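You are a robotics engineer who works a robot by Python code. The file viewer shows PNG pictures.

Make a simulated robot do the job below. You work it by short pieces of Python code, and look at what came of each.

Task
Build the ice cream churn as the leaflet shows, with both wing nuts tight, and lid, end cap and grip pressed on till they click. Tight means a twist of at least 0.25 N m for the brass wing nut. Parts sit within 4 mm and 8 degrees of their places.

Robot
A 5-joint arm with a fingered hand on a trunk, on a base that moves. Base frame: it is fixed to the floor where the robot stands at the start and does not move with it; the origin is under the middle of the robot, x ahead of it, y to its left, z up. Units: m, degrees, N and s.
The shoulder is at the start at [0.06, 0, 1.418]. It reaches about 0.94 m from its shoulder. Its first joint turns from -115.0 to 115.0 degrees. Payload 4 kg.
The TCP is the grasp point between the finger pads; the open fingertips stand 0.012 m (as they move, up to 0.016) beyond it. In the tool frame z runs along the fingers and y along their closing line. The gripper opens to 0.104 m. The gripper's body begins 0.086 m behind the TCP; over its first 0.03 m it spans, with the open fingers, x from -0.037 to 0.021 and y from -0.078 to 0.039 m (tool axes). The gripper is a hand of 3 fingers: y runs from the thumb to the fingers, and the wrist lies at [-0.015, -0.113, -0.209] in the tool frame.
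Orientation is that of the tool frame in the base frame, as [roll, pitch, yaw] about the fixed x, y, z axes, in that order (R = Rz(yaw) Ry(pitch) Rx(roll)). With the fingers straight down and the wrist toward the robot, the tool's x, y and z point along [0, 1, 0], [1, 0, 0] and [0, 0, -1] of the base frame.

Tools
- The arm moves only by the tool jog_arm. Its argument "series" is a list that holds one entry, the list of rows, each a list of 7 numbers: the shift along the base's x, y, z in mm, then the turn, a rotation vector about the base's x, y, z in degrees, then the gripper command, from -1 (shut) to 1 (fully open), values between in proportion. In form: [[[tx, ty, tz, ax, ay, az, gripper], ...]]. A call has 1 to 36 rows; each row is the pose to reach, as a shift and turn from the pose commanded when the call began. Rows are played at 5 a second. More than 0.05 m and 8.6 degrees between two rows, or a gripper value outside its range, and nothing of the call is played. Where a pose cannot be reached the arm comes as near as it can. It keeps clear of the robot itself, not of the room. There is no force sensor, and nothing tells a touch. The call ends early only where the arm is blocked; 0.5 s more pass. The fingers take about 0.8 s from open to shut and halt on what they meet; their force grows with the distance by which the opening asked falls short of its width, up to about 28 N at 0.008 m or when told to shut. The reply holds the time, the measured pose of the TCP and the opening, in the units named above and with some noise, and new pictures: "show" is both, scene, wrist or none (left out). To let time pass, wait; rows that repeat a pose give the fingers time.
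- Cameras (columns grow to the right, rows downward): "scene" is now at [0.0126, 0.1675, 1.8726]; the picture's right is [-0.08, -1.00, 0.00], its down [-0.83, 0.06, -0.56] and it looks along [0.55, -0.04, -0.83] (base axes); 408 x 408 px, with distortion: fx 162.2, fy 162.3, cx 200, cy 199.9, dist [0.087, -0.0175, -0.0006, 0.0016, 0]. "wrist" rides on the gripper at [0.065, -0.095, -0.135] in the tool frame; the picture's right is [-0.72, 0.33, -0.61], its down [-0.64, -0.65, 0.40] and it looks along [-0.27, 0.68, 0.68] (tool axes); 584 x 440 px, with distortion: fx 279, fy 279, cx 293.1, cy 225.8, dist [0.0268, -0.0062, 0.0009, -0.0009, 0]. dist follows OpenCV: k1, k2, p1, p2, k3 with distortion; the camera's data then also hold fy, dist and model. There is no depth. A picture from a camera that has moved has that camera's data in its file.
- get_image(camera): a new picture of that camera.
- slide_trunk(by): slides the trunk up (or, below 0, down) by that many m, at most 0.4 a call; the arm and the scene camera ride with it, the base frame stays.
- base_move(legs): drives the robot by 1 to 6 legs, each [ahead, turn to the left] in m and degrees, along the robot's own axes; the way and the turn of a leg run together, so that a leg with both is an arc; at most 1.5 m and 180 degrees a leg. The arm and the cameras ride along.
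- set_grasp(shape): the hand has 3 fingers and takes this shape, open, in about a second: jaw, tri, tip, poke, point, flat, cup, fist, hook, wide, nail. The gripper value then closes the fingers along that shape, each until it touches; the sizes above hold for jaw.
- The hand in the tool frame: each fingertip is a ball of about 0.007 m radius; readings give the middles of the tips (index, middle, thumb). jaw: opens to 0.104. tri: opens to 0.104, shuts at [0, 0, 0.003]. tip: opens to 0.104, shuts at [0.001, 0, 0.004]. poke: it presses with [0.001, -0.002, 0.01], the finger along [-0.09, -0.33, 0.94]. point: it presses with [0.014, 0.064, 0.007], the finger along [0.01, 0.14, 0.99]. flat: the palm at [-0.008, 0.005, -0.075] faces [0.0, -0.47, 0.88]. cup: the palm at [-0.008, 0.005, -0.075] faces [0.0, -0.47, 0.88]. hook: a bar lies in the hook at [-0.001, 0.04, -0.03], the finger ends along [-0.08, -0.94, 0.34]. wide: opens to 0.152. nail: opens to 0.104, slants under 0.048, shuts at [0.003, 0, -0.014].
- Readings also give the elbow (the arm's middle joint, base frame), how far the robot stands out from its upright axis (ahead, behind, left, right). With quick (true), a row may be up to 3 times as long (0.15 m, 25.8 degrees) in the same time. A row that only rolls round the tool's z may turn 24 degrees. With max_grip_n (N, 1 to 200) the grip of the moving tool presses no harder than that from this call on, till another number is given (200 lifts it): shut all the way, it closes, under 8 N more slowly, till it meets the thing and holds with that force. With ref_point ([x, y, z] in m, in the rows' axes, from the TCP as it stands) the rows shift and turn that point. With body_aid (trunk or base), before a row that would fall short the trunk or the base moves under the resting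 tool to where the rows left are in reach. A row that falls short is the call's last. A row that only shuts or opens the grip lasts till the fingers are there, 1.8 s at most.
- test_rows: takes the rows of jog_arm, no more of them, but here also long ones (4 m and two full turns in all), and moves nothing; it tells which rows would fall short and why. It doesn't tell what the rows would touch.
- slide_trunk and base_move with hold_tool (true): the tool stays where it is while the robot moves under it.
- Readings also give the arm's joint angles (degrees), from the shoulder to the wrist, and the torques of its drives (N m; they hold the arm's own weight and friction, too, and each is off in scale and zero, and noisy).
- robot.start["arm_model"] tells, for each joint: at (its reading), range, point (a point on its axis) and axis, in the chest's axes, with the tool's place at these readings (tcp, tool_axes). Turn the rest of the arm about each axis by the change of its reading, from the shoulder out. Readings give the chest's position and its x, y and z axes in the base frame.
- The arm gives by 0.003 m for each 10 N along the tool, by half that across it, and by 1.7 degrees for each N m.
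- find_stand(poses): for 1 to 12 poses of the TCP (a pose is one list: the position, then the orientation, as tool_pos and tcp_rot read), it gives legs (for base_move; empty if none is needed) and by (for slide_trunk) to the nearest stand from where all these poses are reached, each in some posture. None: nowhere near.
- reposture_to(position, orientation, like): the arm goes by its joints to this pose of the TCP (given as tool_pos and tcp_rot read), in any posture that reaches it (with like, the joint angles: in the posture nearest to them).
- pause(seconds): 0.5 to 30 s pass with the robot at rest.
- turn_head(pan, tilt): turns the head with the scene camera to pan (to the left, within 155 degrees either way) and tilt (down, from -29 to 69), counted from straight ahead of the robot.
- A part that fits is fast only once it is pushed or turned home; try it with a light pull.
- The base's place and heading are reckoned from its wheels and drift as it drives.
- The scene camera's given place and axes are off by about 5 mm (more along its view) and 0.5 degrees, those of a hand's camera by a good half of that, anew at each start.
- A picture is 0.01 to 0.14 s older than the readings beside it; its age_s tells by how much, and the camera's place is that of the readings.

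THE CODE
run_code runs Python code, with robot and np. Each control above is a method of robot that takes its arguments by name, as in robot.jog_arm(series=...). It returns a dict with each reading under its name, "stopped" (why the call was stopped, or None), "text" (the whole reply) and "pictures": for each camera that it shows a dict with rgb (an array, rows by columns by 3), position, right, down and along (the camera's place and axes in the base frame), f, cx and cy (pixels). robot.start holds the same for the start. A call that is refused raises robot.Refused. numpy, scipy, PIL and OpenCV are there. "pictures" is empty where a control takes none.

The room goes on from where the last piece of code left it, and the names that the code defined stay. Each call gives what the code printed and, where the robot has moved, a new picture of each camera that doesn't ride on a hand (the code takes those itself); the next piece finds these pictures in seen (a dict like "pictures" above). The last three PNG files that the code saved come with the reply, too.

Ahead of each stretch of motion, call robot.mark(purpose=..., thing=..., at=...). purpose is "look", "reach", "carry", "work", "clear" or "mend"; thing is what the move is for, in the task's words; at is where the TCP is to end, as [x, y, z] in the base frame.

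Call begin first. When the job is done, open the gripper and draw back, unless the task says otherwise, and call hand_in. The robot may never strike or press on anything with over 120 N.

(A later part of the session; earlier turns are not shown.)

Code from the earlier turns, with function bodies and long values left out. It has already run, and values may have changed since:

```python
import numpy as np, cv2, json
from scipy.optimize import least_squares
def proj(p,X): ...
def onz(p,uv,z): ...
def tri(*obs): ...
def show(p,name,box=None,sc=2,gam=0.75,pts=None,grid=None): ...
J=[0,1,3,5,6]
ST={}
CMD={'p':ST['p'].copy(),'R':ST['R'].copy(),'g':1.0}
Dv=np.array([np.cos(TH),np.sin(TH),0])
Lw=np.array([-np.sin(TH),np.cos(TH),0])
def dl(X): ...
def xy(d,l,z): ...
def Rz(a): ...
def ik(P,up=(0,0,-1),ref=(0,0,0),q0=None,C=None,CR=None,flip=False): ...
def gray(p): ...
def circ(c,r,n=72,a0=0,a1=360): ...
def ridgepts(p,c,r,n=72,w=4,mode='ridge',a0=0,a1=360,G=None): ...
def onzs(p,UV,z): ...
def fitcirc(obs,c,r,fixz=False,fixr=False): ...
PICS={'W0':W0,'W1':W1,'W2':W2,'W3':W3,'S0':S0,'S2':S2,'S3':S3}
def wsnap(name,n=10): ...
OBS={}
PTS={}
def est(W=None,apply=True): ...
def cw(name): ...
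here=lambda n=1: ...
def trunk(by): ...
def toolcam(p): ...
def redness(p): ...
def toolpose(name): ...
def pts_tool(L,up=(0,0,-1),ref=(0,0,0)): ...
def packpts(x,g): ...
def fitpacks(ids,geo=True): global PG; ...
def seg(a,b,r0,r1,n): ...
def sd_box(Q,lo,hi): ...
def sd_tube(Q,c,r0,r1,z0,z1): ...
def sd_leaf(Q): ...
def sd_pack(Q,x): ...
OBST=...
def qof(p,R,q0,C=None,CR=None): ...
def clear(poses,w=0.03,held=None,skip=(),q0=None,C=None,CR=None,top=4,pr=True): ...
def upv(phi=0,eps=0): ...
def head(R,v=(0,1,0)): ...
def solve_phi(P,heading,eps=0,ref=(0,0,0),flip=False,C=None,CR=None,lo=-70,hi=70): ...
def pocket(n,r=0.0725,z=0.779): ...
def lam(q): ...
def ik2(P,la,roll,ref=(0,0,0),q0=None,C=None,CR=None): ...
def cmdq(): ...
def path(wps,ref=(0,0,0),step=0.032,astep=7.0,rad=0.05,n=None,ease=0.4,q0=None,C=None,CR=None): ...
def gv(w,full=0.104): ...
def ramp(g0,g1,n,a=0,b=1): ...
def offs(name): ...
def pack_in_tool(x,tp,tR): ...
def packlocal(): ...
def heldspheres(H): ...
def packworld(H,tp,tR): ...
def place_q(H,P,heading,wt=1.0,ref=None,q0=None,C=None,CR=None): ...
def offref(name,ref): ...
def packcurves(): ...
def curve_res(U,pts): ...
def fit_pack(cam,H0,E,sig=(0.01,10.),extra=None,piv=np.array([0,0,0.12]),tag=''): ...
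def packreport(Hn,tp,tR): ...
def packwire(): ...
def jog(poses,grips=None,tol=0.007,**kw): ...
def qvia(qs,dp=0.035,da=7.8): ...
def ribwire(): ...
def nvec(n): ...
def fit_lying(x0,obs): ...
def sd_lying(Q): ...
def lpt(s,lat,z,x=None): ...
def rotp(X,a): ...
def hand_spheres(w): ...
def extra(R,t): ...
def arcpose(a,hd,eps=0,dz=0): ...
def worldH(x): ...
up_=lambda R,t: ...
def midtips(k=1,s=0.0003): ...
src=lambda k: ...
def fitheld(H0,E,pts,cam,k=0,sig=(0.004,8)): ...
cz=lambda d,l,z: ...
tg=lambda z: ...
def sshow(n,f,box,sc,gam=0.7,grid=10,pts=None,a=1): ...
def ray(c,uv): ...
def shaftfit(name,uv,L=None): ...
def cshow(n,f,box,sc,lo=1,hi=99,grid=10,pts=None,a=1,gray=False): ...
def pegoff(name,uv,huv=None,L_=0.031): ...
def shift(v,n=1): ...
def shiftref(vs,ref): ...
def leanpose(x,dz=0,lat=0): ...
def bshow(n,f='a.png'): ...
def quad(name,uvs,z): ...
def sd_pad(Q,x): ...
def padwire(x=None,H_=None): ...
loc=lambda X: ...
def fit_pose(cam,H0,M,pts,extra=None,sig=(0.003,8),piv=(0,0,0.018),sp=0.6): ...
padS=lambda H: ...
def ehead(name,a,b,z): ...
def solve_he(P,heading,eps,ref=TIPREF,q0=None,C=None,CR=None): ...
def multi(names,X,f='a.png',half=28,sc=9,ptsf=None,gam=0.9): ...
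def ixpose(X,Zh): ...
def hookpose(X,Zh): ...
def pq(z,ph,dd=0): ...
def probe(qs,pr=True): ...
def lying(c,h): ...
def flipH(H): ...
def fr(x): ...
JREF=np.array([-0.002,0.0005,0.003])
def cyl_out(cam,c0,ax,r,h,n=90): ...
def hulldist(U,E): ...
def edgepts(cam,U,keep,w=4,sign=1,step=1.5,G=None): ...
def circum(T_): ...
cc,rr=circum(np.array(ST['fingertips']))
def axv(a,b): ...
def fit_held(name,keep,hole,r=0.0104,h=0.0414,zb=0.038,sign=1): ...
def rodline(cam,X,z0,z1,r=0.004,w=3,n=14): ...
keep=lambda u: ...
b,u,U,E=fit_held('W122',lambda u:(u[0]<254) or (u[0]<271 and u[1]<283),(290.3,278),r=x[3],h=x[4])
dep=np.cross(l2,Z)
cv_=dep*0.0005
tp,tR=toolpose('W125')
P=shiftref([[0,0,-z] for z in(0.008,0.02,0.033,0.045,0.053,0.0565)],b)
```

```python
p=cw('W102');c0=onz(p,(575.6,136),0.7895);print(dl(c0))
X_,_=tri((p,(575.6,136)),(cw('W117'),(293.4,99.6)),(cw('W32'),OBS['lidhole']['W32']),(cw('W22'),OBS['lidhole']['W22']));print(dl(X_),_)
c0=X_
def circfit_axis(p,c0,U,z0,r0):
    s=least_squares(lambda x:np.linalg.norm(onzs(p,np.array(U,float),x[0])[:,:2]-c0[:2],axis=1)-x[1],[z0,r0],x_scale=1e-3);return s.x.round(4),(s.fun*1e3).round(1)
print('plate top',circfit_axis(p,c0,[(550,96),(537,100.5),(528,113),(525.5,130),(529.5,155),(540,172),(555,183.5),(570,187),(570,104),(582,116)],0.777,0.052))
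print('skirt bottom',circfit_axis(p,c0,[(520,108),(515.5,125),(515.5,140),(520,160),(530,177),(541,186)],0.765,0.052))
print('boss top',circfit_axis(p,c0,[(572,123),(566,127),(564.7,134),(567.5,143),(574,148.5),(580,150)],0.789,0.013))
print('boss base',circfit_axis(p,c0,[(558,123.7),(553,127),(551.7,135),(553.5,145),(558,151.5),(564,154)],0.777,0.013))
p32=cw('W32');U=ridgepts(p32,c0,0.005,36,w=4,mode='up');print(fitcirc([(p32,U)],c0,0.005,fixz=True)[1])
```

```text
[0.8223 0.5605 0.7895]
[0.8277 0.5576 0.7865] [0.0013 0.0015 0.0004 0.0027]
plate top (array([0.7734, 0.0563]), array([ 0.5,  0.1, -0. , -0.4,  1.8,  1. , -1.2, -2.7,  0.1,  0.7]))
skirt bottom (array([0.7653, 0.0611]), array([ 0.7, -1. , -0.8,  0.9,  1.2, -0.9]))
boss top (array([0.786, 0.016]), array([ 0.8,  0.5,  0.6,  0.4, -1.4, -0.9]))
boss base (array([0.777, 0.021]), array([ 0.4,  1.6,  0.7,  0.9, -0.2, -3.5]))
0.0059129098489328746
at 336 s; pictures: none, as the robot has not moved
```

```python
LID=xy(0.826,0.5555,0.7875)
t0=CMD['p']+CMD['R']@JREF
O=np.array([0.001,-0.0015,-0.002])
q1,e=ik(LID+[0,0,0.022]-O,upv(0,0),JREF);print(q1,e)
P=path([t0+[0,0,0.05]+0.004*nvec(-44),t0+[0,0,0.06]+0.06*nvec(-15),(LID+[0,0,0.085]-O-0.03*Dv,37,0),(LID+[0,0,0.022]-O,37,q1[4])],ref=JREF,rad=0.04,step=0.036)
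print(len(P));cl=clear(P,0.04,top=5);assert cl>0.004
robot.mark(purpose='clear',thing='spacer',at=list(map(float,t0+[0,0,0.06])))
jog(here(1),gv(0.036),max_grip_n=200)
robot.mark(purpose='reach',thing='lid',at=list(map(float,LID)))
jog(P,ramp(gv(0.036),gv(0.05),len(P),0.1,0.5));print(ST['fingertips'])
W=wsnap('W127',16)
cshow('W127','a.png',(160,190,350,380),6,lo=0.5,hi=99.8,pts=proj(cw('W127'),[LID]))
```

```text
[-30.7744  93.5041  57.8492  -8.354    0.0163] 2.3901064967435167e-08
11
clear: [('studL', 19, 0, [0.0, -0.032, -0.01]), ('lid', 31, 10, [0.007, 0.032, -0.01]), ('table', 51, 10, [0.007, 0.032, -0.01]), ('pack3', 54, 4, [0.0, -0.032, -0.01]), ('pack1', 54, 0, [0.0, -0.032, -0.01])]
t 336.8 dl [0.5757 0.5526 0.9507] err [ 1.3 -0.9 -1.7] [-0.1 -0.  -0. ] w 0.0345 q [-45.9  59.4 121.9 -38.3  -0.2] tq [  0.39 -15.12  -1.74  -0.58  -0.06] zc 1.3749
t 339.5 dl [0.8221 0.556  0.8114] err [-1.7 -1.8 -3.1] [-0.1  0.2  0.1] w 0.0479 q [-30.6  93.8  57.9  -8.6  -0.2] tq [  0.46 -19.93  -5.27  -0.58  -0.08] zc 1.3749
[[0.0055, 0.031, 0.0046], [-0.0108, 0.0323, 0.0043], [0.0006, -0.0339, 0.0034]]
W127 vs cmd: read [-1.7 -1.8 -3.1] [-0.05  0.19  0.11] cam [ 0.8 -2.3 -3.1] [-0.2  -0.    0.08] fk [-1.7 -2.8 -3.3] [-0.15  0.07 -0.  ]
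at 339 s; pictures: scene, a.png
```

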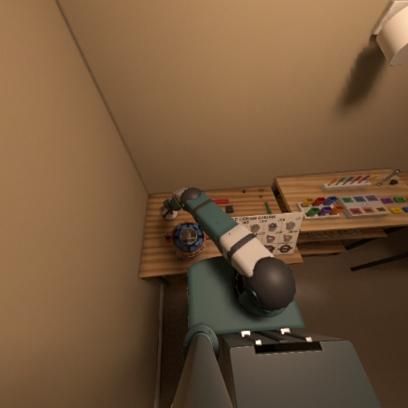

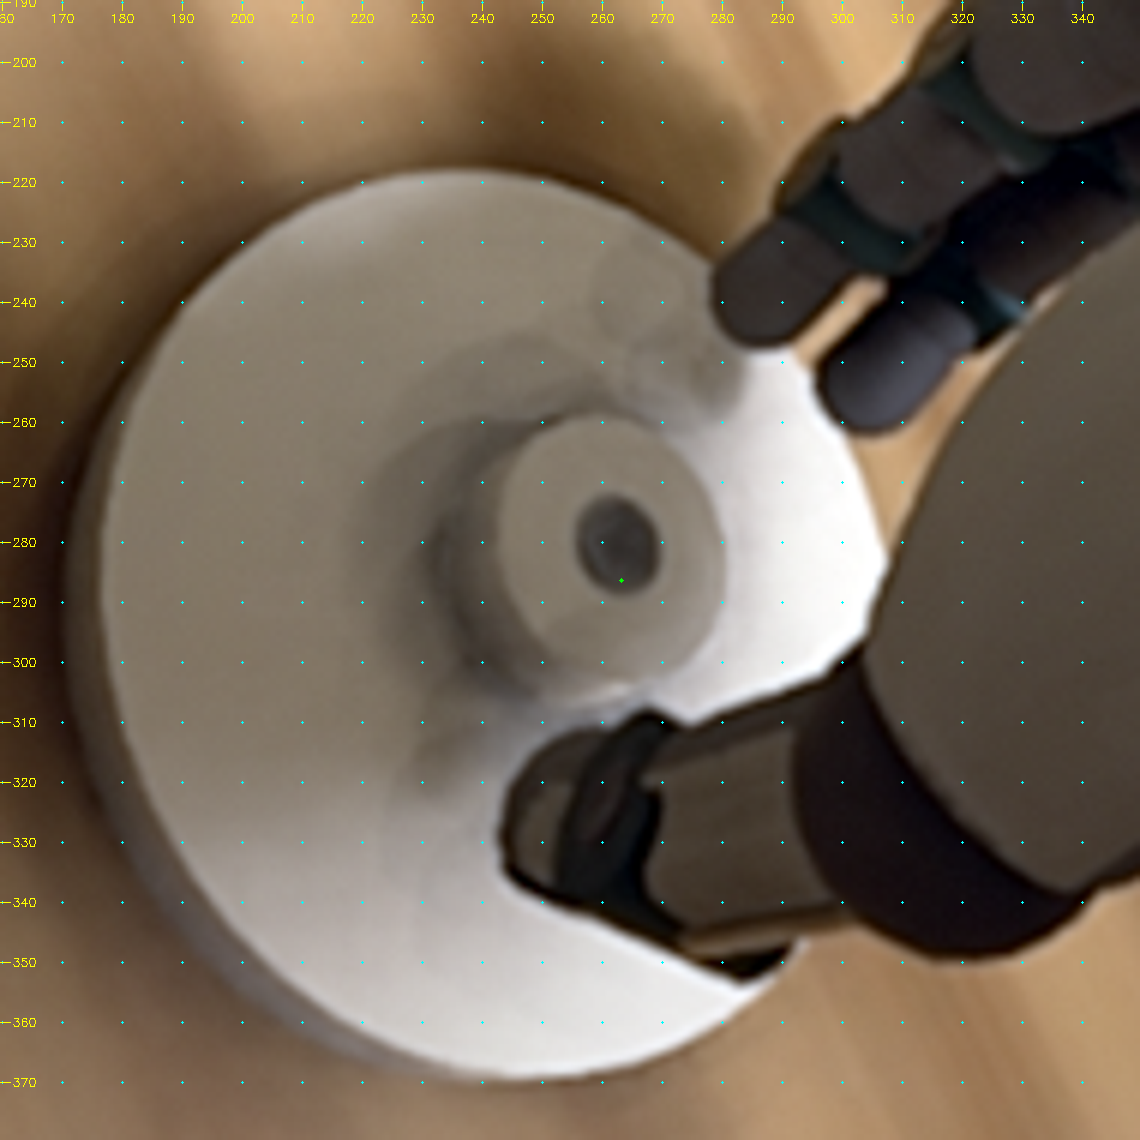

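```python
p=cw('W127');obs_=[(p,(262.6,280.5)),(cw('W117'),(293.4,99.6)),(cw('W102'),(575.6,136))]
X_,r_=tri(*obs_);print(dl(X_),r_)
def edgecirc(p,c,r,keep,w=4,mode='abs',n=90):
    U=ridgepts(p,c,r,n,w=w,mode=mode);return np.array([u for u in U if keep(u)])
c1=onz(p,(262.6,280.5),X_[2])
k1=lambda u:(u[0]<275 and u[1]<260) or u[0]<240 or (u[1]>356 and u[0]<280) or (u[0]>296 and 265<u[1]<280)
zt=X_[2]-0.013
for it in range(2):
    U1=edgecirc(p,np.r_[c1[:2],zt],0.0535 if it==0 else rr,k1,w=5 if it==0 else 3,mode='down')
    (zt,rr),res=circfit_axis(p,c1,U1,zt,0.053)
print('plate',zt,rr,np.abs(res).mean())
U2=edgecirc(p,c1,0.0155,lambda u:u[1]<300,w=3);print('boss',fitcirc([(p,U2)],c1,0.0155,fixz=True)[1])
U3=edgecirc(p,c1,0.0055,lambda u:True,w=3,mode='up',n=36);cc,rh,_=fitcirc([(p,U3)],c1,0.0055,fixz=True);print('hole',dl(cc),rh)
print('skirt',circfit_axis(p,c1,[(170.5,290),(172,305),(180,330),(190,347),(205,360),(173,272)],0.765,0.053))
cshow('W127','a.png',(160,190,350,380),6,lo=0.5,hi=99.8,pts=np.vstack([U1,U2,U3]))
```

```text
[0.8273 0.559  0.787 ] [0.0007 0.0007 0.    ]
plate 0.7741 0.0545 0.08333333333333333
boss 0.01586537050464242
hole [0.8282 0.5592 0.787 ] 0.005894963988265879
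skirt (array([0.7648, 0.0552]), array([-0.2, -0.3, -0.1,  0.6,  0.4, -0.4]))
at 339 s; pictures: a.png
```

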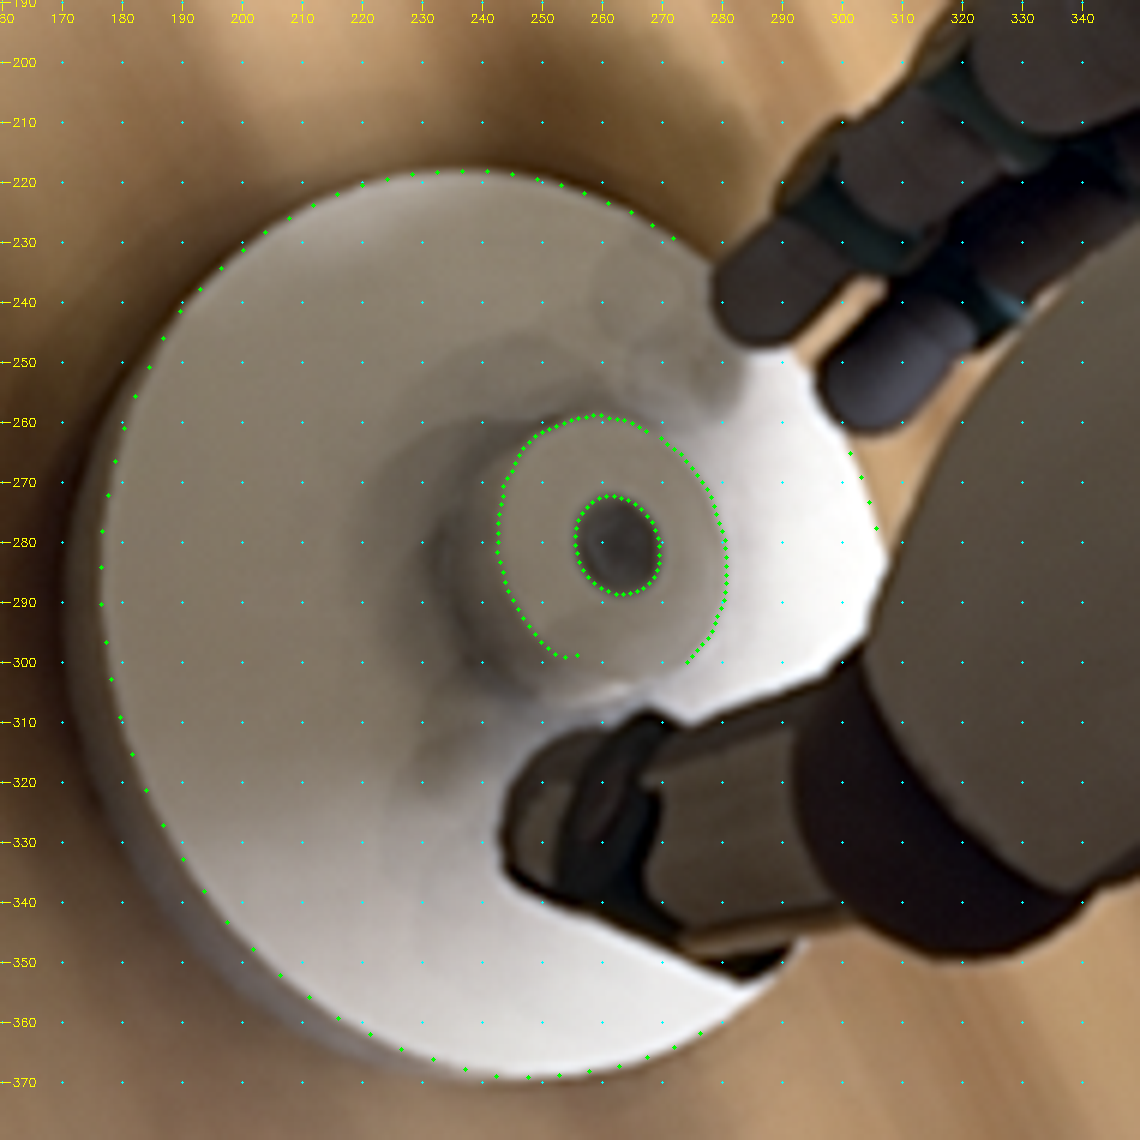

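```python
LID=xy(0.8282,0.5592,0.787)
O=offref('W127',JREF);O[2]=-0.002;print(O)
g=np.r_[LID[:2],0.7815]
q2,e=ik(g-O,upv(0,0),JREF,q0=cmdq())
P=path([(g-O+[0,0,0.014],lam(q2),q2[4]),(g-O,lam(q2),q2[4])],ref=JREF,n=3,rad=0.008)
jog(P,ramp(gv(0.05),gv(0.044),3,0.3,1))
W=wsnap('W128',10)
jog(here(1),-1.0,max_grip_n=12);print(ST['fingertips'],circum(np.array(ST['fingertips'])))
W=wsnap('W129',12)
cshow('W128','a.png',(180,180,350,370),5,lo=0.5,hi=99.8)
cshow('W129','b.png',(180,180,350,370),5,lo=0.5,hi=99.8)
```

```text
[ 0.0008 -0.0024 -0.002 ]
t 340.5 dl [0.8256 0.561  0.7849] err [-0.2 -1.8 -1.6] [ 0.  -0.  -0.1] w 0.0428 q [-31.  100.1  49.   -6.    0.1] tq [  0.43 -19.76  -5.42  -0.64  -0.05] zc 1.3749
W128 vs cmd: read [-0.2 -1.8 -1.6] [ 0.   -0.   -0.07] cam [ 0.5 -0.  -1.2] [-0.03 -0.09 -0.04] fk [-1.8 -0.9 -2.4] [ 0.02  0.12 -0.12]
t 341.8 dl [0.8255 0.5607 0.785 ] err [-0.4 -2.  -1.5] [ 0.  -0.  -0.1] w 0.0236 q [-31.  100.   49.1  -6.1   0. ] tq [  0.45 -19.38  -5.31  -0.57  -0.06] zc 1.3749
[[0.006, 0.0186, 0.0039], [-0.0113, 0.0189, 0.0034], [-0.0009, -0.0218, 0.0029]] (array([-0.003 , -0.0007]), np.float64(0.021248279692101867))
W129 vs cmd: read [-0.4 -2.  -1.5] [ 0.   -0.   -0.07] cam [ 0.2 -0.1 -1.1] [-0.02 -0.12 -0.04] fk [-1.4 -0.8 -1.5] [-0.01  0.   -0.04]
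at 342 s; pictures: scene, a.png, b.png
```

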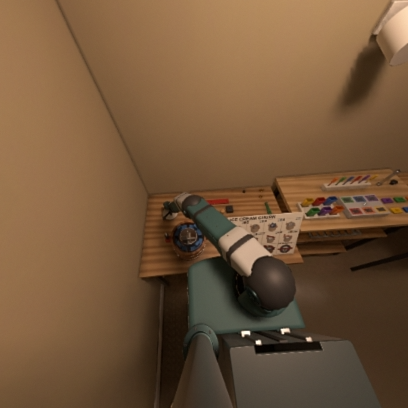

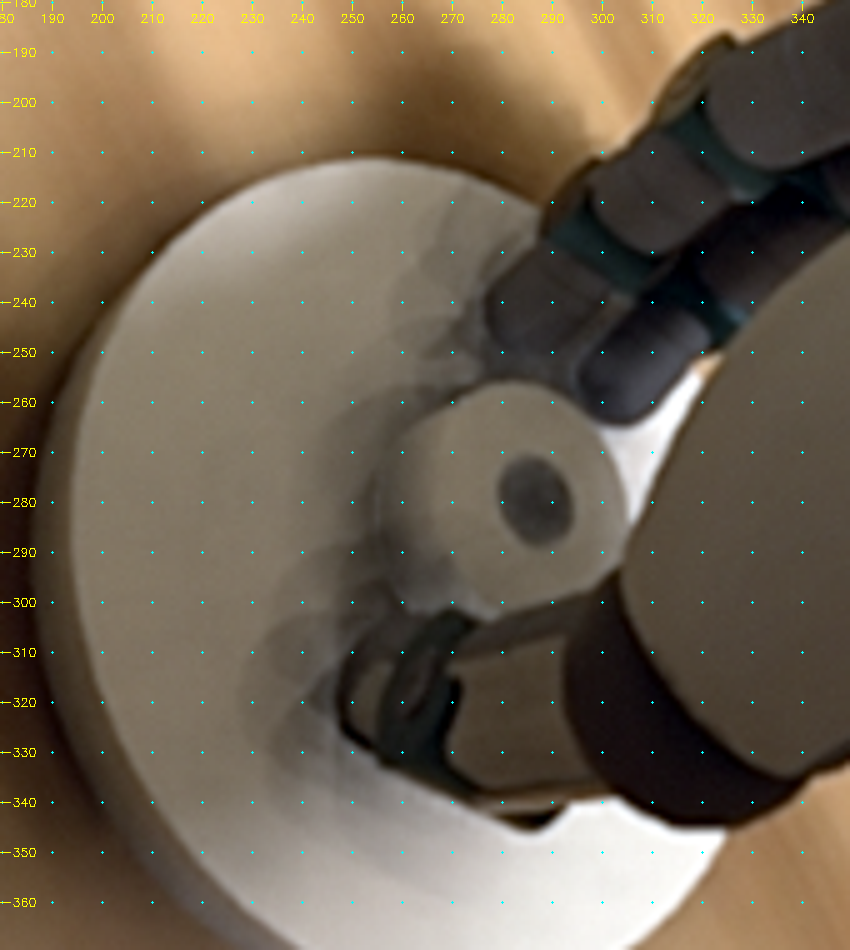

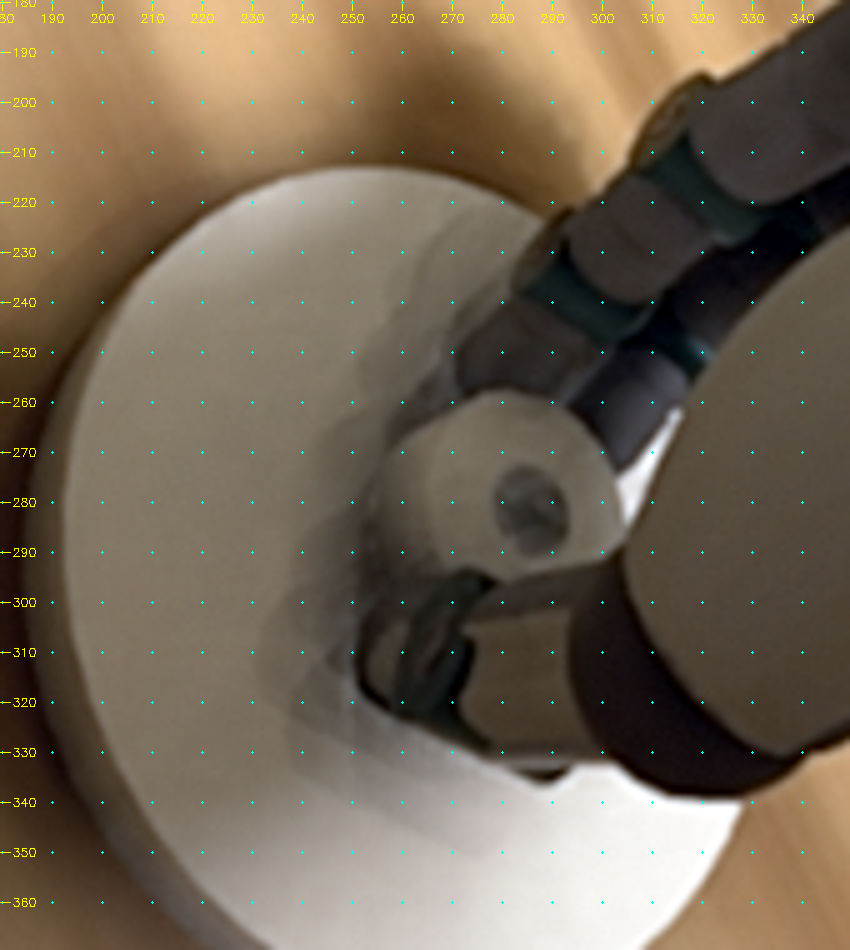

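```python
tc=toolcam(PICS['W129']);o,dv=ray(tc,(286,281.7))
for y_ in(-0.0007,-0.002,-0.003): print((o+dv*(y_-o[1])/dv[1]).round(4))
tp,tR=toolpose('W129');print(dl(tp))
tp8,tR8=toolpose('W128');p8=cw('W128');print(dl(onz(p8,(286.8,279.7),0.787)),tri((p8,(286.8,279.7)),*obs_)[0])
```

```text
[-0.0045 -0.0007  0.0004]
[-0.0035 -0.002  -0.0014]
[-0.0028 -0.003  -0.0028]
[0.8257 0.5627 0.7854]
[0.827  0.5596 0.787 ] [0.9409 0.3342 0.7869]
at 342 s; pictures: none, as the robot has not moved
```

```python
p7=cw('W117');c=xy(0.5762,0.4285,0.9247);U=ridgepts(p7,c,0.049,72,w=4);cc,rr,e_=fitcirc([(p7,U)],c,0.049,fixz=True);print(dl(cc),rr,e_);CANC=cc
OBST['spacerL']=lambda Q:np.maximum(np.hypot(Q[:,0]-0.5775,Q[:,1]-0.5495)-0.0105,Q[:,2]-0.954)
for k in('spacer1','lid'): OBST.pop(k,None)
LH=np.array([-0.0032,-0.0012,-0.0006])
lidS=np.array([[LH[0]+0.043*np.cos(a),LH[1]+0.043*np.sin(a),0.017,0.013] for a in np.linspace(0,2*np.pi,16,endpoint=False)])
SH=PTS['shtop3'];c=CMD['p']+CMD['R']@LH
tgt=SH+[0,0,0.036]+0.065*nvec(5)
P=path([c+[0,0,0.08],(xy(0.74,0.49,1.0),37,0),(tgt,37,0)],ref=LH,rad=0.07,step=0.033);print(len(P));assert clear(P,0.03,held=lidS,top=4,skip=('table',))>0.008
robot.mark(purpose='carry',thing='lid',at=list(map(float,[SH[0],SH[1],0.94])))
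jog(P,-1.0);print(ST['fingertips'])
W=wsnap('W130',16)
show(PICS['W130'],'w.png',sc=2,gam=0.7,pts=proj(cw('W130'),np.vstack([SH,circ(CANC,0.049,24)])))
```

```text
[0.5752 0.4281 0.9247] 0.04891382958977839 0.05851013988240096
12
clear: [('shaft', 13, 11, [0.013, -0.041, 0.017]), ('pack3', 44, 8, [0.013, -0.041, 0.017]), ('bucket', 53, 6, [-0.003, -0.044, 0.017]), ('pack2', 56, 10, [-0.034, -0.032, 0.017])]
t 344.7 dl [0.6408 0.4354 1.0269] err [ 1.3 -2.2 -2.2] [-0.  -0.2 -0.2] w 0.0227 q [-28.6  44.9 132.9 -35.1  -0.3] tq [  0.25 -13.17  -2.53  -0.59  -0.04] zc 1.3749
[[0.006, 0.0174, 0.0038], [-0.0113, 0.0189, 0.0034], [-0.0003, -0.0188, 0.0025]]
W130 vs cmd: read [ 1.3 -2.2 -2.2] [-0.04 -0.22 -0.18] cam [ 1.5 -1.6 -0.8] [-0.07 -0.53 -0.12] fk [-0.2 -3.  -1.8] [-0.11 -0.33 -0.11]
at 345 s; pictures: scene, w.png
```

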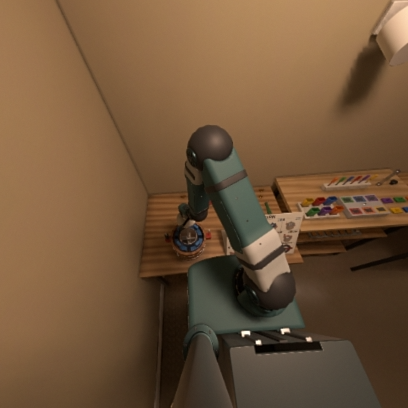

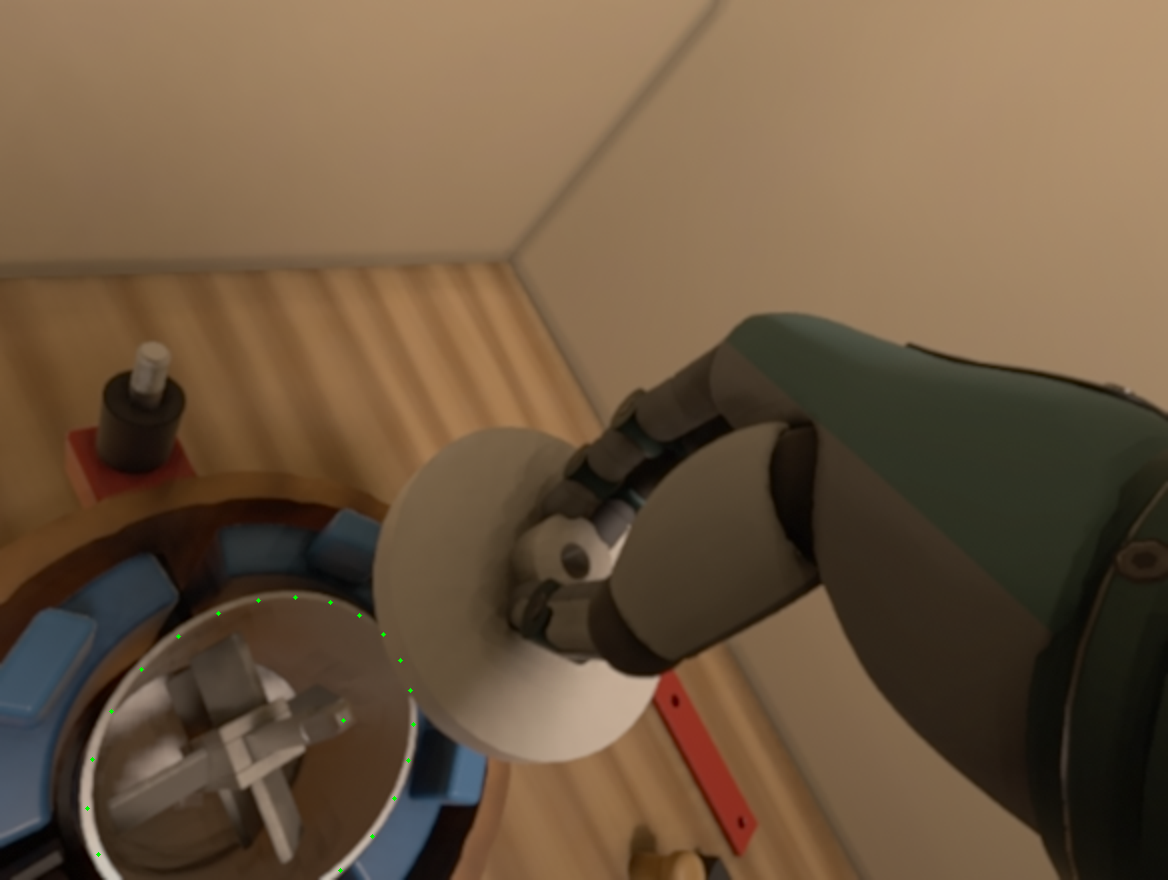

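```python
def fit_disc(name,c0,n0,r,keep,hole=None,hb=0.013,prior=None,w=4,mode='abs'):
    tc=toolcam(PICS[name]);G=gray(tc);x=np.r_[c0,0,0.]
    def ring(x,n=120):
        a=axv(x[3],x[4]);e1=np.cross(a,[1,0,0]);e1/=np.linalg.norm(e1);e2=np.cross(a,e1);t=np.linspace(0,2*np.pi,n,endpoint=False);return proj(tc,x[:3]+r*(np.outer(np.cos(t),e1)+np.outer(np.sin(t),e2)))
    for it in range(3):
        E=edgepts(tc,ring(x),keep,w=w if it==0 else 2.5,sign=0,step=4,G=G)
        def f(x):
            a=axv(x[3],x[4]);o=[hulldist(ring(x),E)/0.4]
            if hole is not None: o.append((proj(tc,x[:3]-a*hb)-hole)/0.4)
            if prior is not None: o.append(((x[:3]-a*(hb-0.004))[:2]-prior)/0.001)
            return np.concatenate(o)
        s=least_squares(f,x,x_scale=[1e-3]*3+[1,1],loss='soft_l1');x=s.x
    print(name,x.round(4),np.median(abs(s.fun)).round(2),len(E));return x,E
kL=lambda u:(u[0]<280 and u[1]<225) or u[0]<235 or u[1]>352
x9,E=fit_disc('W129',LH+[0,0,0.013],None,0.0545,kL,hole=(286,281.7),prior=np.array([-0.003,-0.0007]))
cshow('W130','b.png',(250,250,320,320),12,lo=0.5,hi=99.8,grid=5)
cshow('W130','c.png',(140,330,200,390),14,lo=0.5,hi=99.8,grid=5,pts=proj(cw('W130'),[SH]))
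x0,E=fit_disc('W130',x9[:3],None,0.0545,kL,hole=(287,280),prior=circum(PICS['W130']['tips'])[0],w=6)
cshow('W130','a.png',(170,200,350,390),6,lo=0.5,hi=99.8,pts=E)
p=cw('W130');U=ridgepts(p,CANC,0.049,72,w=5);U=U[(U[:,0]<180)|(U[:,1]>365)];print([ (dl(a[0]).round(4),a[1:]) for a in (fitcirc([(p,U)],CANC,0.0489,fixz=True),fitcirc([(p,U)],CANC,0.0489,fixr=True))])
```

```text
W129 [-0.0035 -0.0021  0.0115  0.0471 -0.3145] 0.22 84
W130 [-0.003  -0.0021  0.0127 -6.1094  5.7754] 0.72 80
[(array([0.5752, 0.4292, 0.9247]), (np.float64(0.049356498392605336), np.float64(0.14798694756931777))), (array([0.5747, 0.4293, 0.9269]), (0.0489, np.float64(0.14798780469863684)))]
at 345 s; pictures: b.png, c.png, a.png
```

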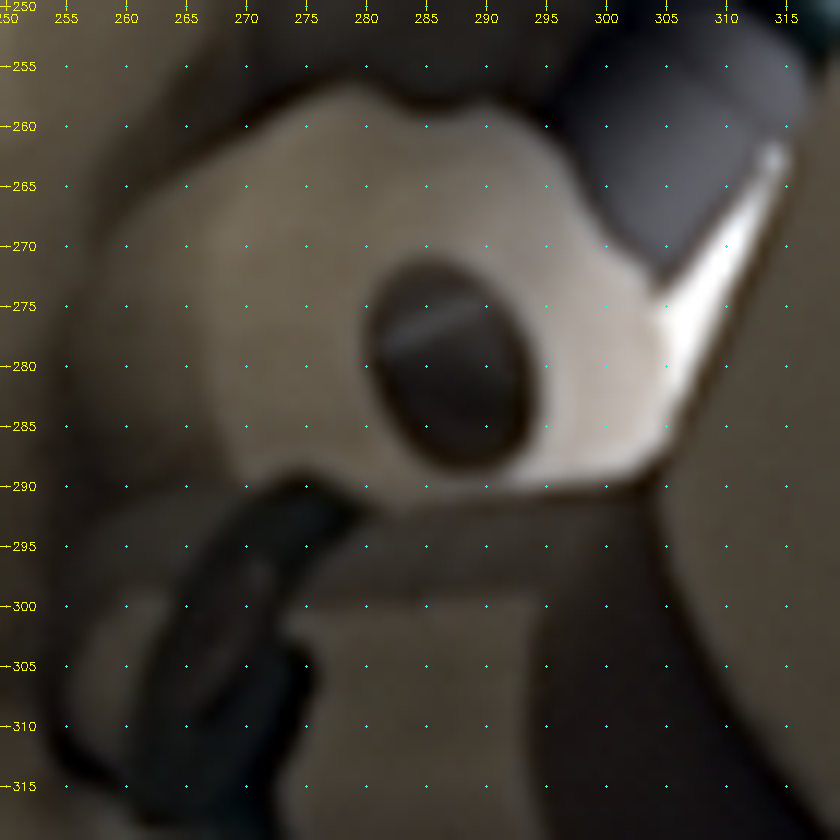

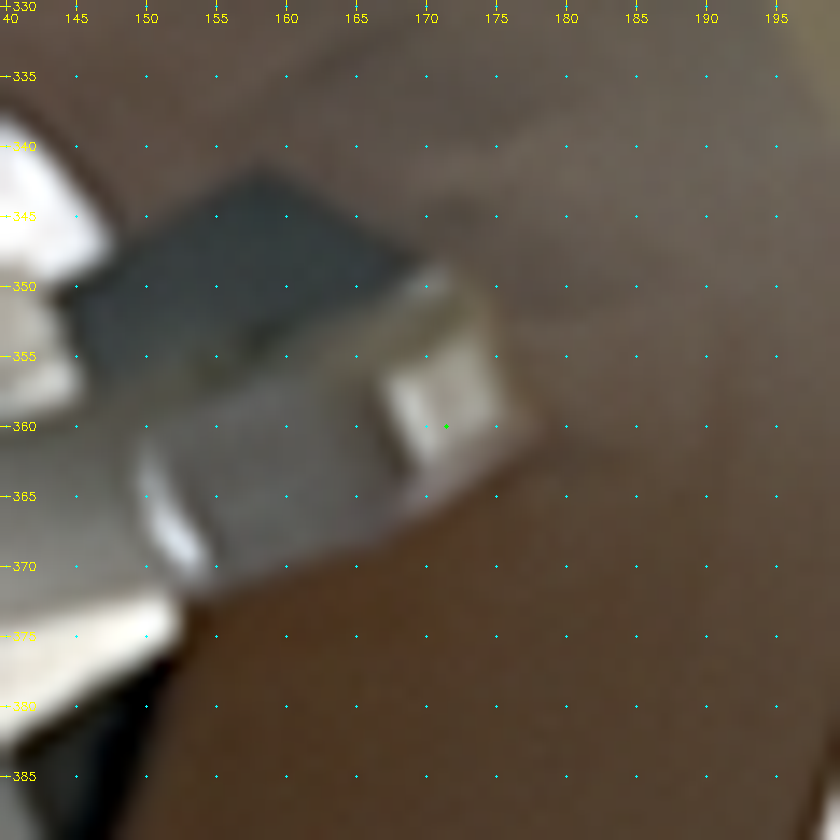

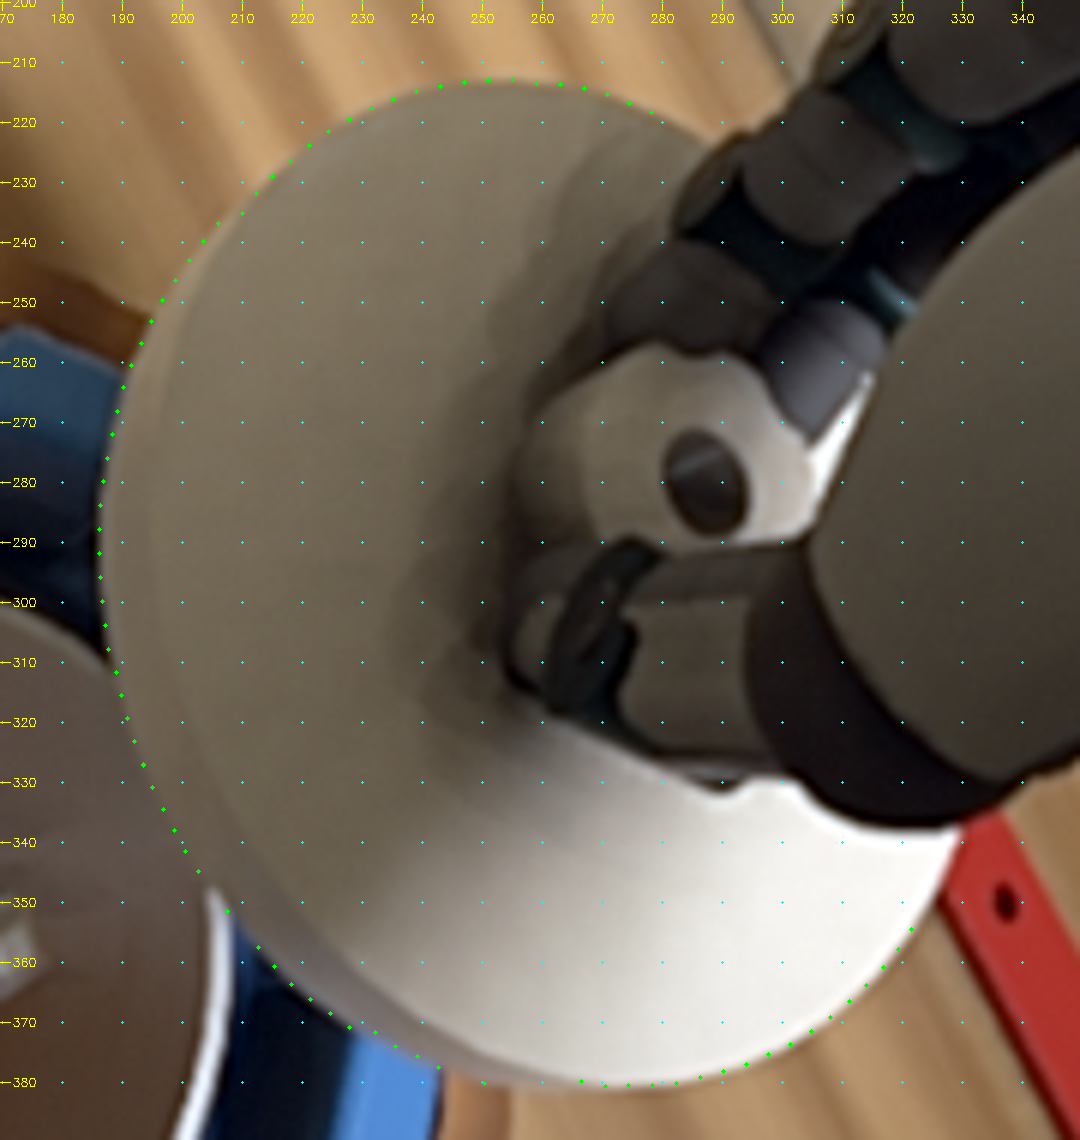

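```python
tc=toolcam(PICS['W130']);E0=E.copy()
def f(x):
    a=axv(x[3],x[4]);U=cyl_out(tc,x[:3],a,0.0545,x[5],180)
    return np.r_[hulldist(U,E0)/0.4,(proj(tc,x[:3]-a*0.013)-(287,280))/0.4,(x[5]-0.0105)/0.001,hulldist(U[:180],np.array([(194.6,290),(200.5,320),(216,352),(232,368)]))/0.7]
s=least_squares(f,np.r_[x9,0.011],x_scale=[1e-3]*3+[1,1,1e-3],loss='soft_l1');x0=s.x;print(x0.round(4),np.median(abs(s.fun)))
aL=axv(x0[3],x0[4]);LB=x0[:3]+aL*0.004
tp,tR=toolpose('W130');print(dl(tp+tR@LB),np.degrees(dl(tR@-aL)))
print('shaft',dl(onz(p,(172.3,357.7),0.9937)),circum(PICS['W130']['tips']))
```

```text
[-0.004  -0.0009  0.0116 -0.7669 -0.6703  0.0113] 0.36120749026119725
[0.6421 0.432  1.0128] [-0.2905  0.9342 57.2874]
shaft [0.5756 0.4289 0.9937] (array([-0.0042,  0.0005]), np.float64(0.01970853039698519))
at 345 s; pictures: none, as the robot has not moved
```

```python
O=offref('W130',LB);print(O)
TS=xy(0.5754,0.429,0.9937)
q1,e=ik(TS+[0,0,0.014]-O,-aL,LB,q0=cmdq());print(q1,lam(q1))
P=path([(TS+[0,0,0.018]-O+0.01*Dv,lam(q1),q1[4]),(TS+[0,0,0.012]-O,lam(q1),q1[4]),(TS+[0,0,0.005]-O,lam(q1),q1[4])],ref=LB,rad=0.008,step=0.02)
jog(P,-1.0);print(ST['fingertips'])
W=wsnap('W131',12);p=cw('W131')
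tp,tR=toolpose('W131');print(dl(tp+tR@LB))
U=ridgepts(p,CANC,0.049,72,w=5);U=U[(U[:,0]<185)];print([ (dl(a[0]).round(4),a[1:]) for a in (fitcirc([(p,U)],CANC,0.0489,fixz=True,fixr=True),)])
show(PICS['W131'],'w.png',sc=2,gam=0.7,pts=U)
```

```text
[ 0.0016 -0.0016 -0.0008]
[-33.1928  45.0538 142.3953 -45.1307   1.2591] 37.681656031398916
t 345.9 dl [0.5741 0.4321 1.0134] err [ 1.5 -2.2 -1.7] [-0.2  0.  -0.3] w 0.023 q [-32.9  47.3 141.7 -46.4   1.1] tq [ -0.1  -13.13  -0.98  -0.57  -0.02] zc 1.3749
[[0.0056, 0.016, 0.0036], [-0.0113, 0.0189, 0.0034], [-0.0003, -0.0188, 0.0025]]
W131 vs cmd: read [ 1.5 -2.2 -1.7] [-0.18  0.02 -0.32] cam [ 0.6 -2.  -1.3] [-0.22  0.05 -0.08] fk [-1.6 -2.6 -1.9] [-0.18  0.25 -0.17]
[0.5745 0.4283 0.9982]
[(array([0.5748, 0.4277, 0.9247]), (0.0489, np.float64(0.2060220584314058)))]
at 346 s; pictures: scene, w.png
```

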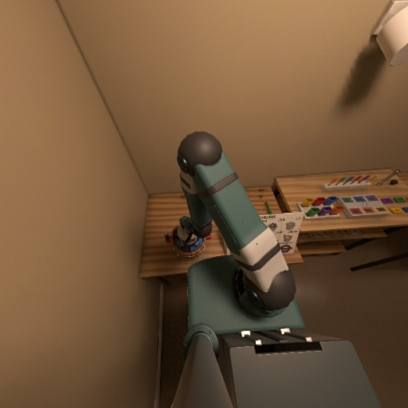

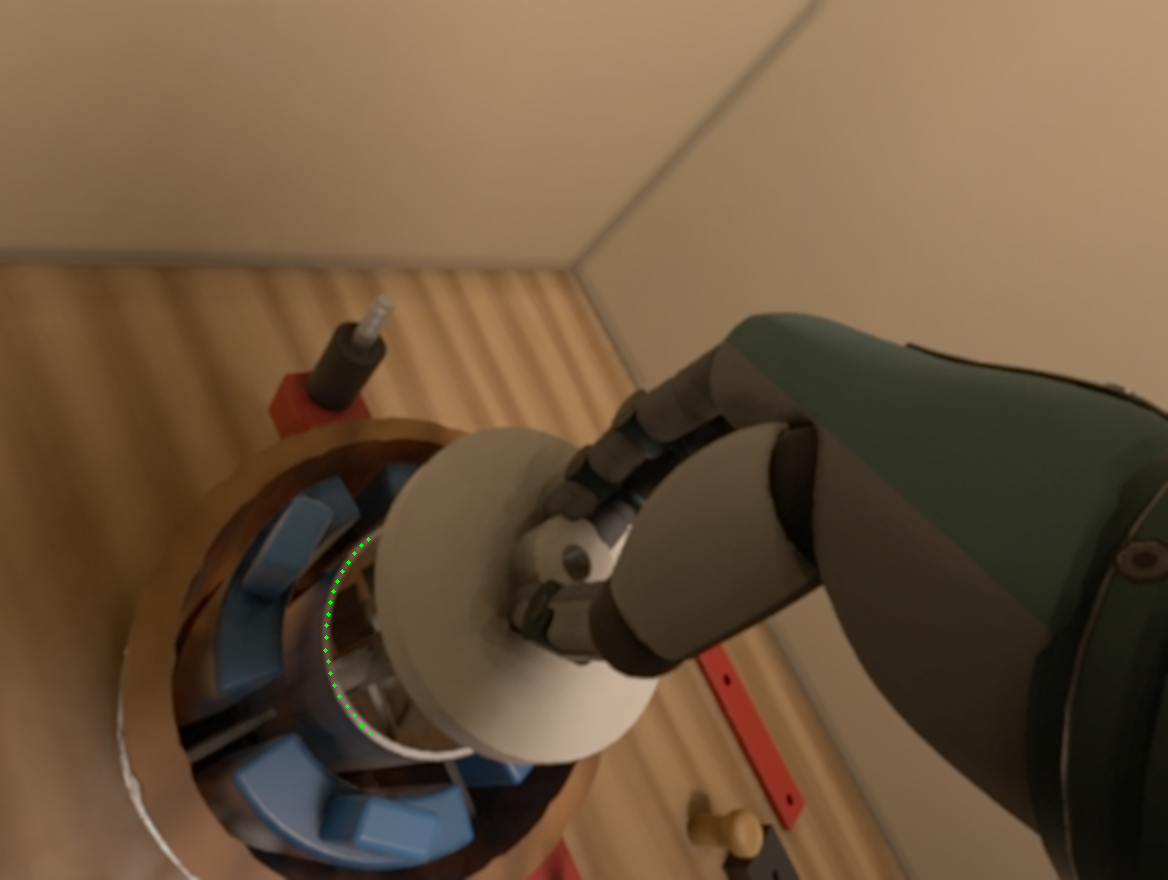

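```python
sh=0.0004*Dv-0.0004*Lw
P=shiftref([sh+[0,0,-z] for z in(0.004,0.008,0.012)],LB)
jog(P,-1.0);tq=np.array(ST['joint torques'])[J][3]
W=wsnap('W132',6)
cshow('W132','b.png',(180,200,350,390),5,lo=0.5,hi=99.8)
if tq<-0.35:
    P=shiftref([[0,0,-z] for z in(0.006,0.016,0.028,0.039,0.046)],LB)
    jog(P,-1.0);print(ST['fingertips'])
    W=wsnap('W133',12);p=cw('W133');tp,tR=toolpose('W133');print(dl(tp+tR@LB))
    cshow('W133','a.png',(140,180,350,410),5,lo=0.5,hi=99.8)
```

```text
t 346.7 dl [0.5727 0.4319 1.0019] err [-0.2 -1.6 -1.2] [-0.2  0.1 -0.2] w 0.023 q [-32.8  49.9 140.4 -47.7   1.1] tq [  0.77 -13.05  -0.65  -0.68  -0.06] zc 1.3748
W132 vs cmd: read [-0.2 -1.6 -1.2] [-0.2   0.12 -0.24] cam [ 0.8 -1.8 -2.2] [-0.19  0.13  0.01] fk [-0.9 -2.4 -2.2] [-0.18  0.25 -0.18]
t 348.2 dl [0.5736 0.4327 0.9571] err [ 0.9 -1.  -0. ] [-0.2  0.  -0.2] w 0.0231 q [-32.8  59.1 135.3 -52.    1.1] tq [  0.5  -14.14   0.25  -0.67  -0.06] zc 1.3749
[[0.0064, 0.0166, 0.0026], [-0.0113, 0.0189, 0.0034], [-0.0003, -0.0188, 0.0025]]
W133 vs cmd: read [ 0.9 -1.  -0. ] [-0.17  0.02 -0.23] cam [ 1.  -2.5 -0.5] [-0.22  0.1  -0.08] fk [ 1.1 -1.9 -0.6] [-0.11  0.05 -0.18]
[0.5754 0.4276 0.941 ]
at 348 s; pictures: scene, b.png, a.png
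```

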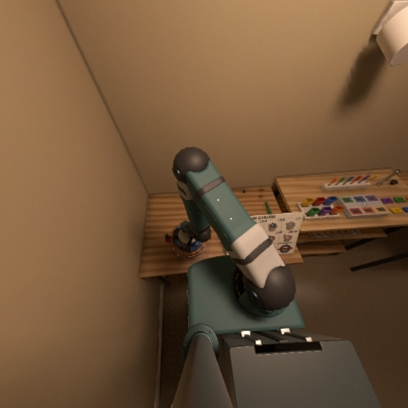

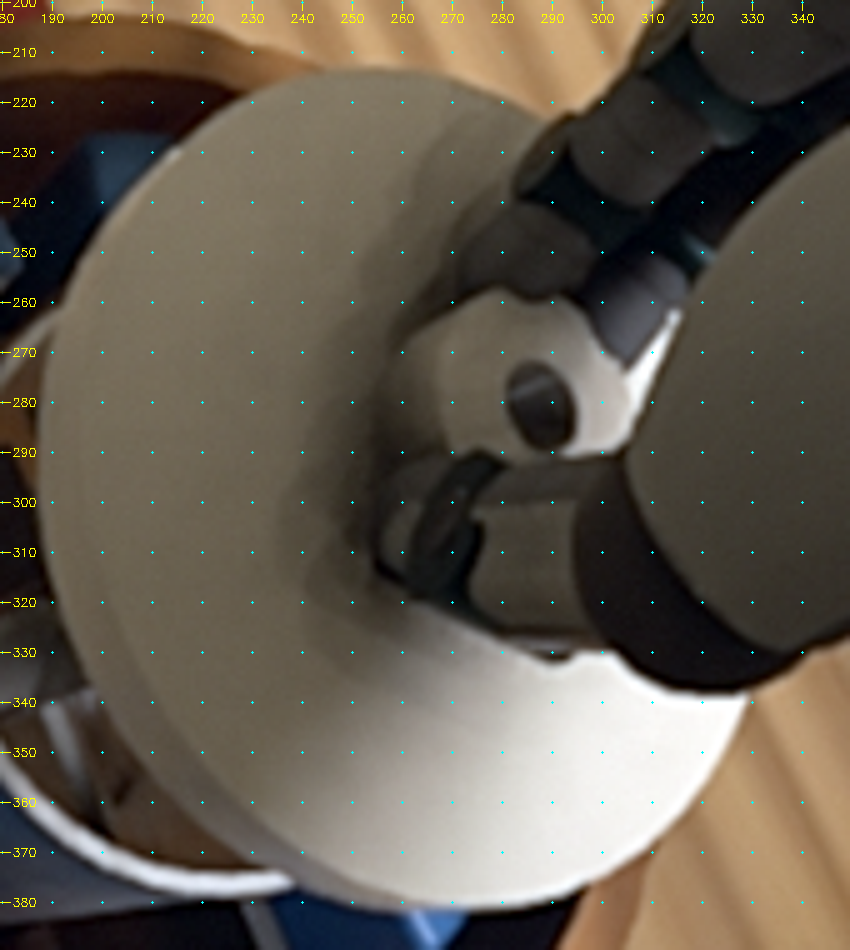

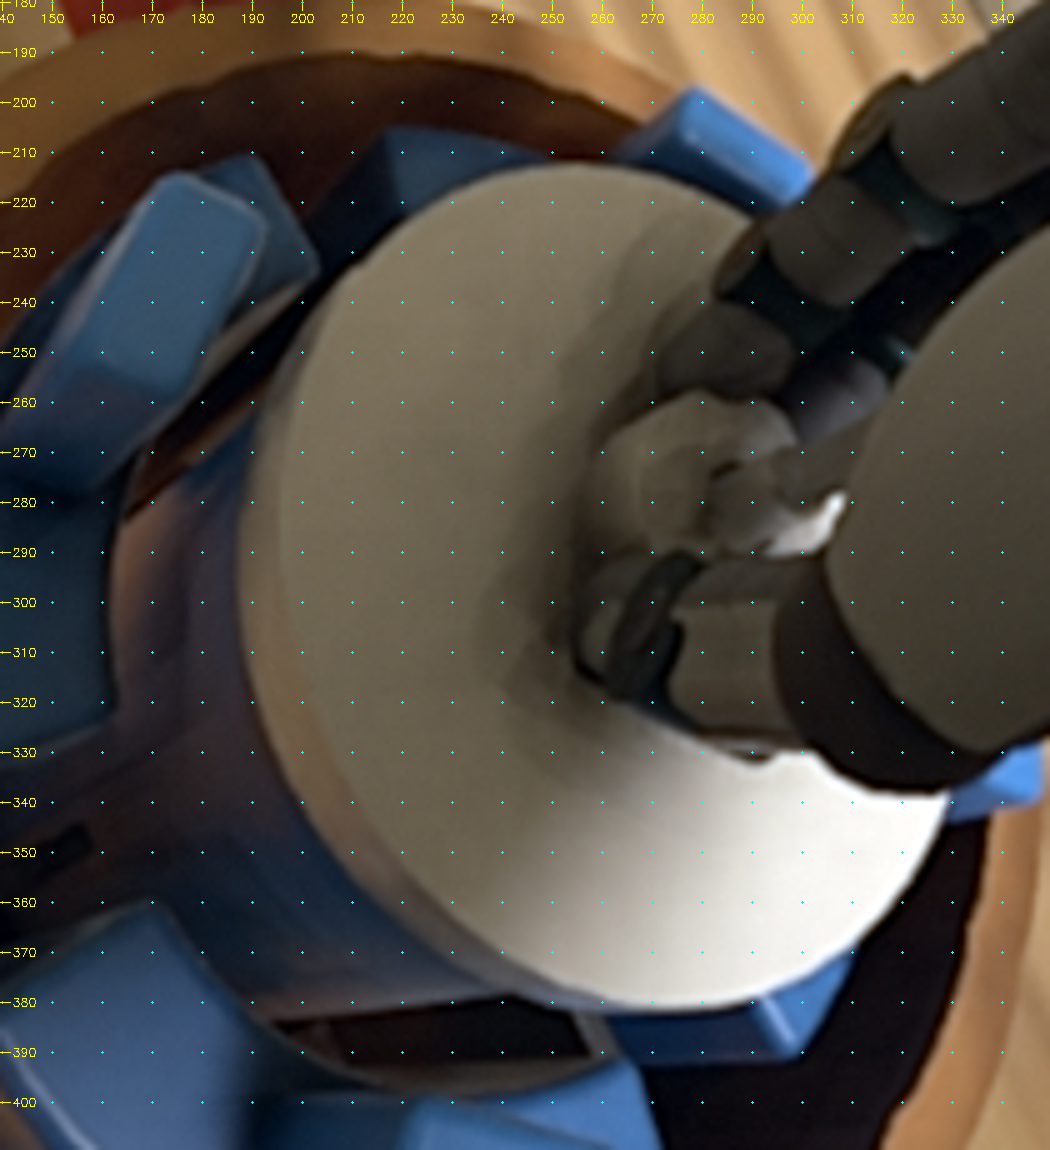

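```python
P=shiftref([[0,0,-z] for z in(0.005,0.010,0.013,0.015)],LB)
jog(P,-1.0);print(ST['fingertips'])
W=wsnap('W134',12);p=cw('W134');tp,tR=toolpose('W134');print(dl(tp+tR@LB))
cshow('W134','a.png',(140,180,350,410),5,lo=0.5,hi=99.8)
```

```text
t 349.4 dl [0.5729 0.4315 0.9417] err [-0.1 -2.  -0.4] [-0.2  0.  -0.2] w 0.0231 q [-32.8  62.1 133.6 -53.2   1. ] tq [  1.59 -13.08   0.54  -0.38  -0.15] zc 1.3749
[[0.0064, 0.0166, 0.0026], [-0.0113, 0.0189, 0.0034], [-0.0002, -0.0212, 0.003]]
W134 vs cmd: read [-0.1 -2.  -0.4] [-0.17  0.02 -0.24] cam [ 1.6 -1.1 -1.2] [-0.17 -0.02  0.  ] fk [-0.5 -2.2 -0.9] [-0.21  0.11 -0.1 ]
[0.5757 0.4291 0.9253]
at 349 s; pictures: scene, a.png
```

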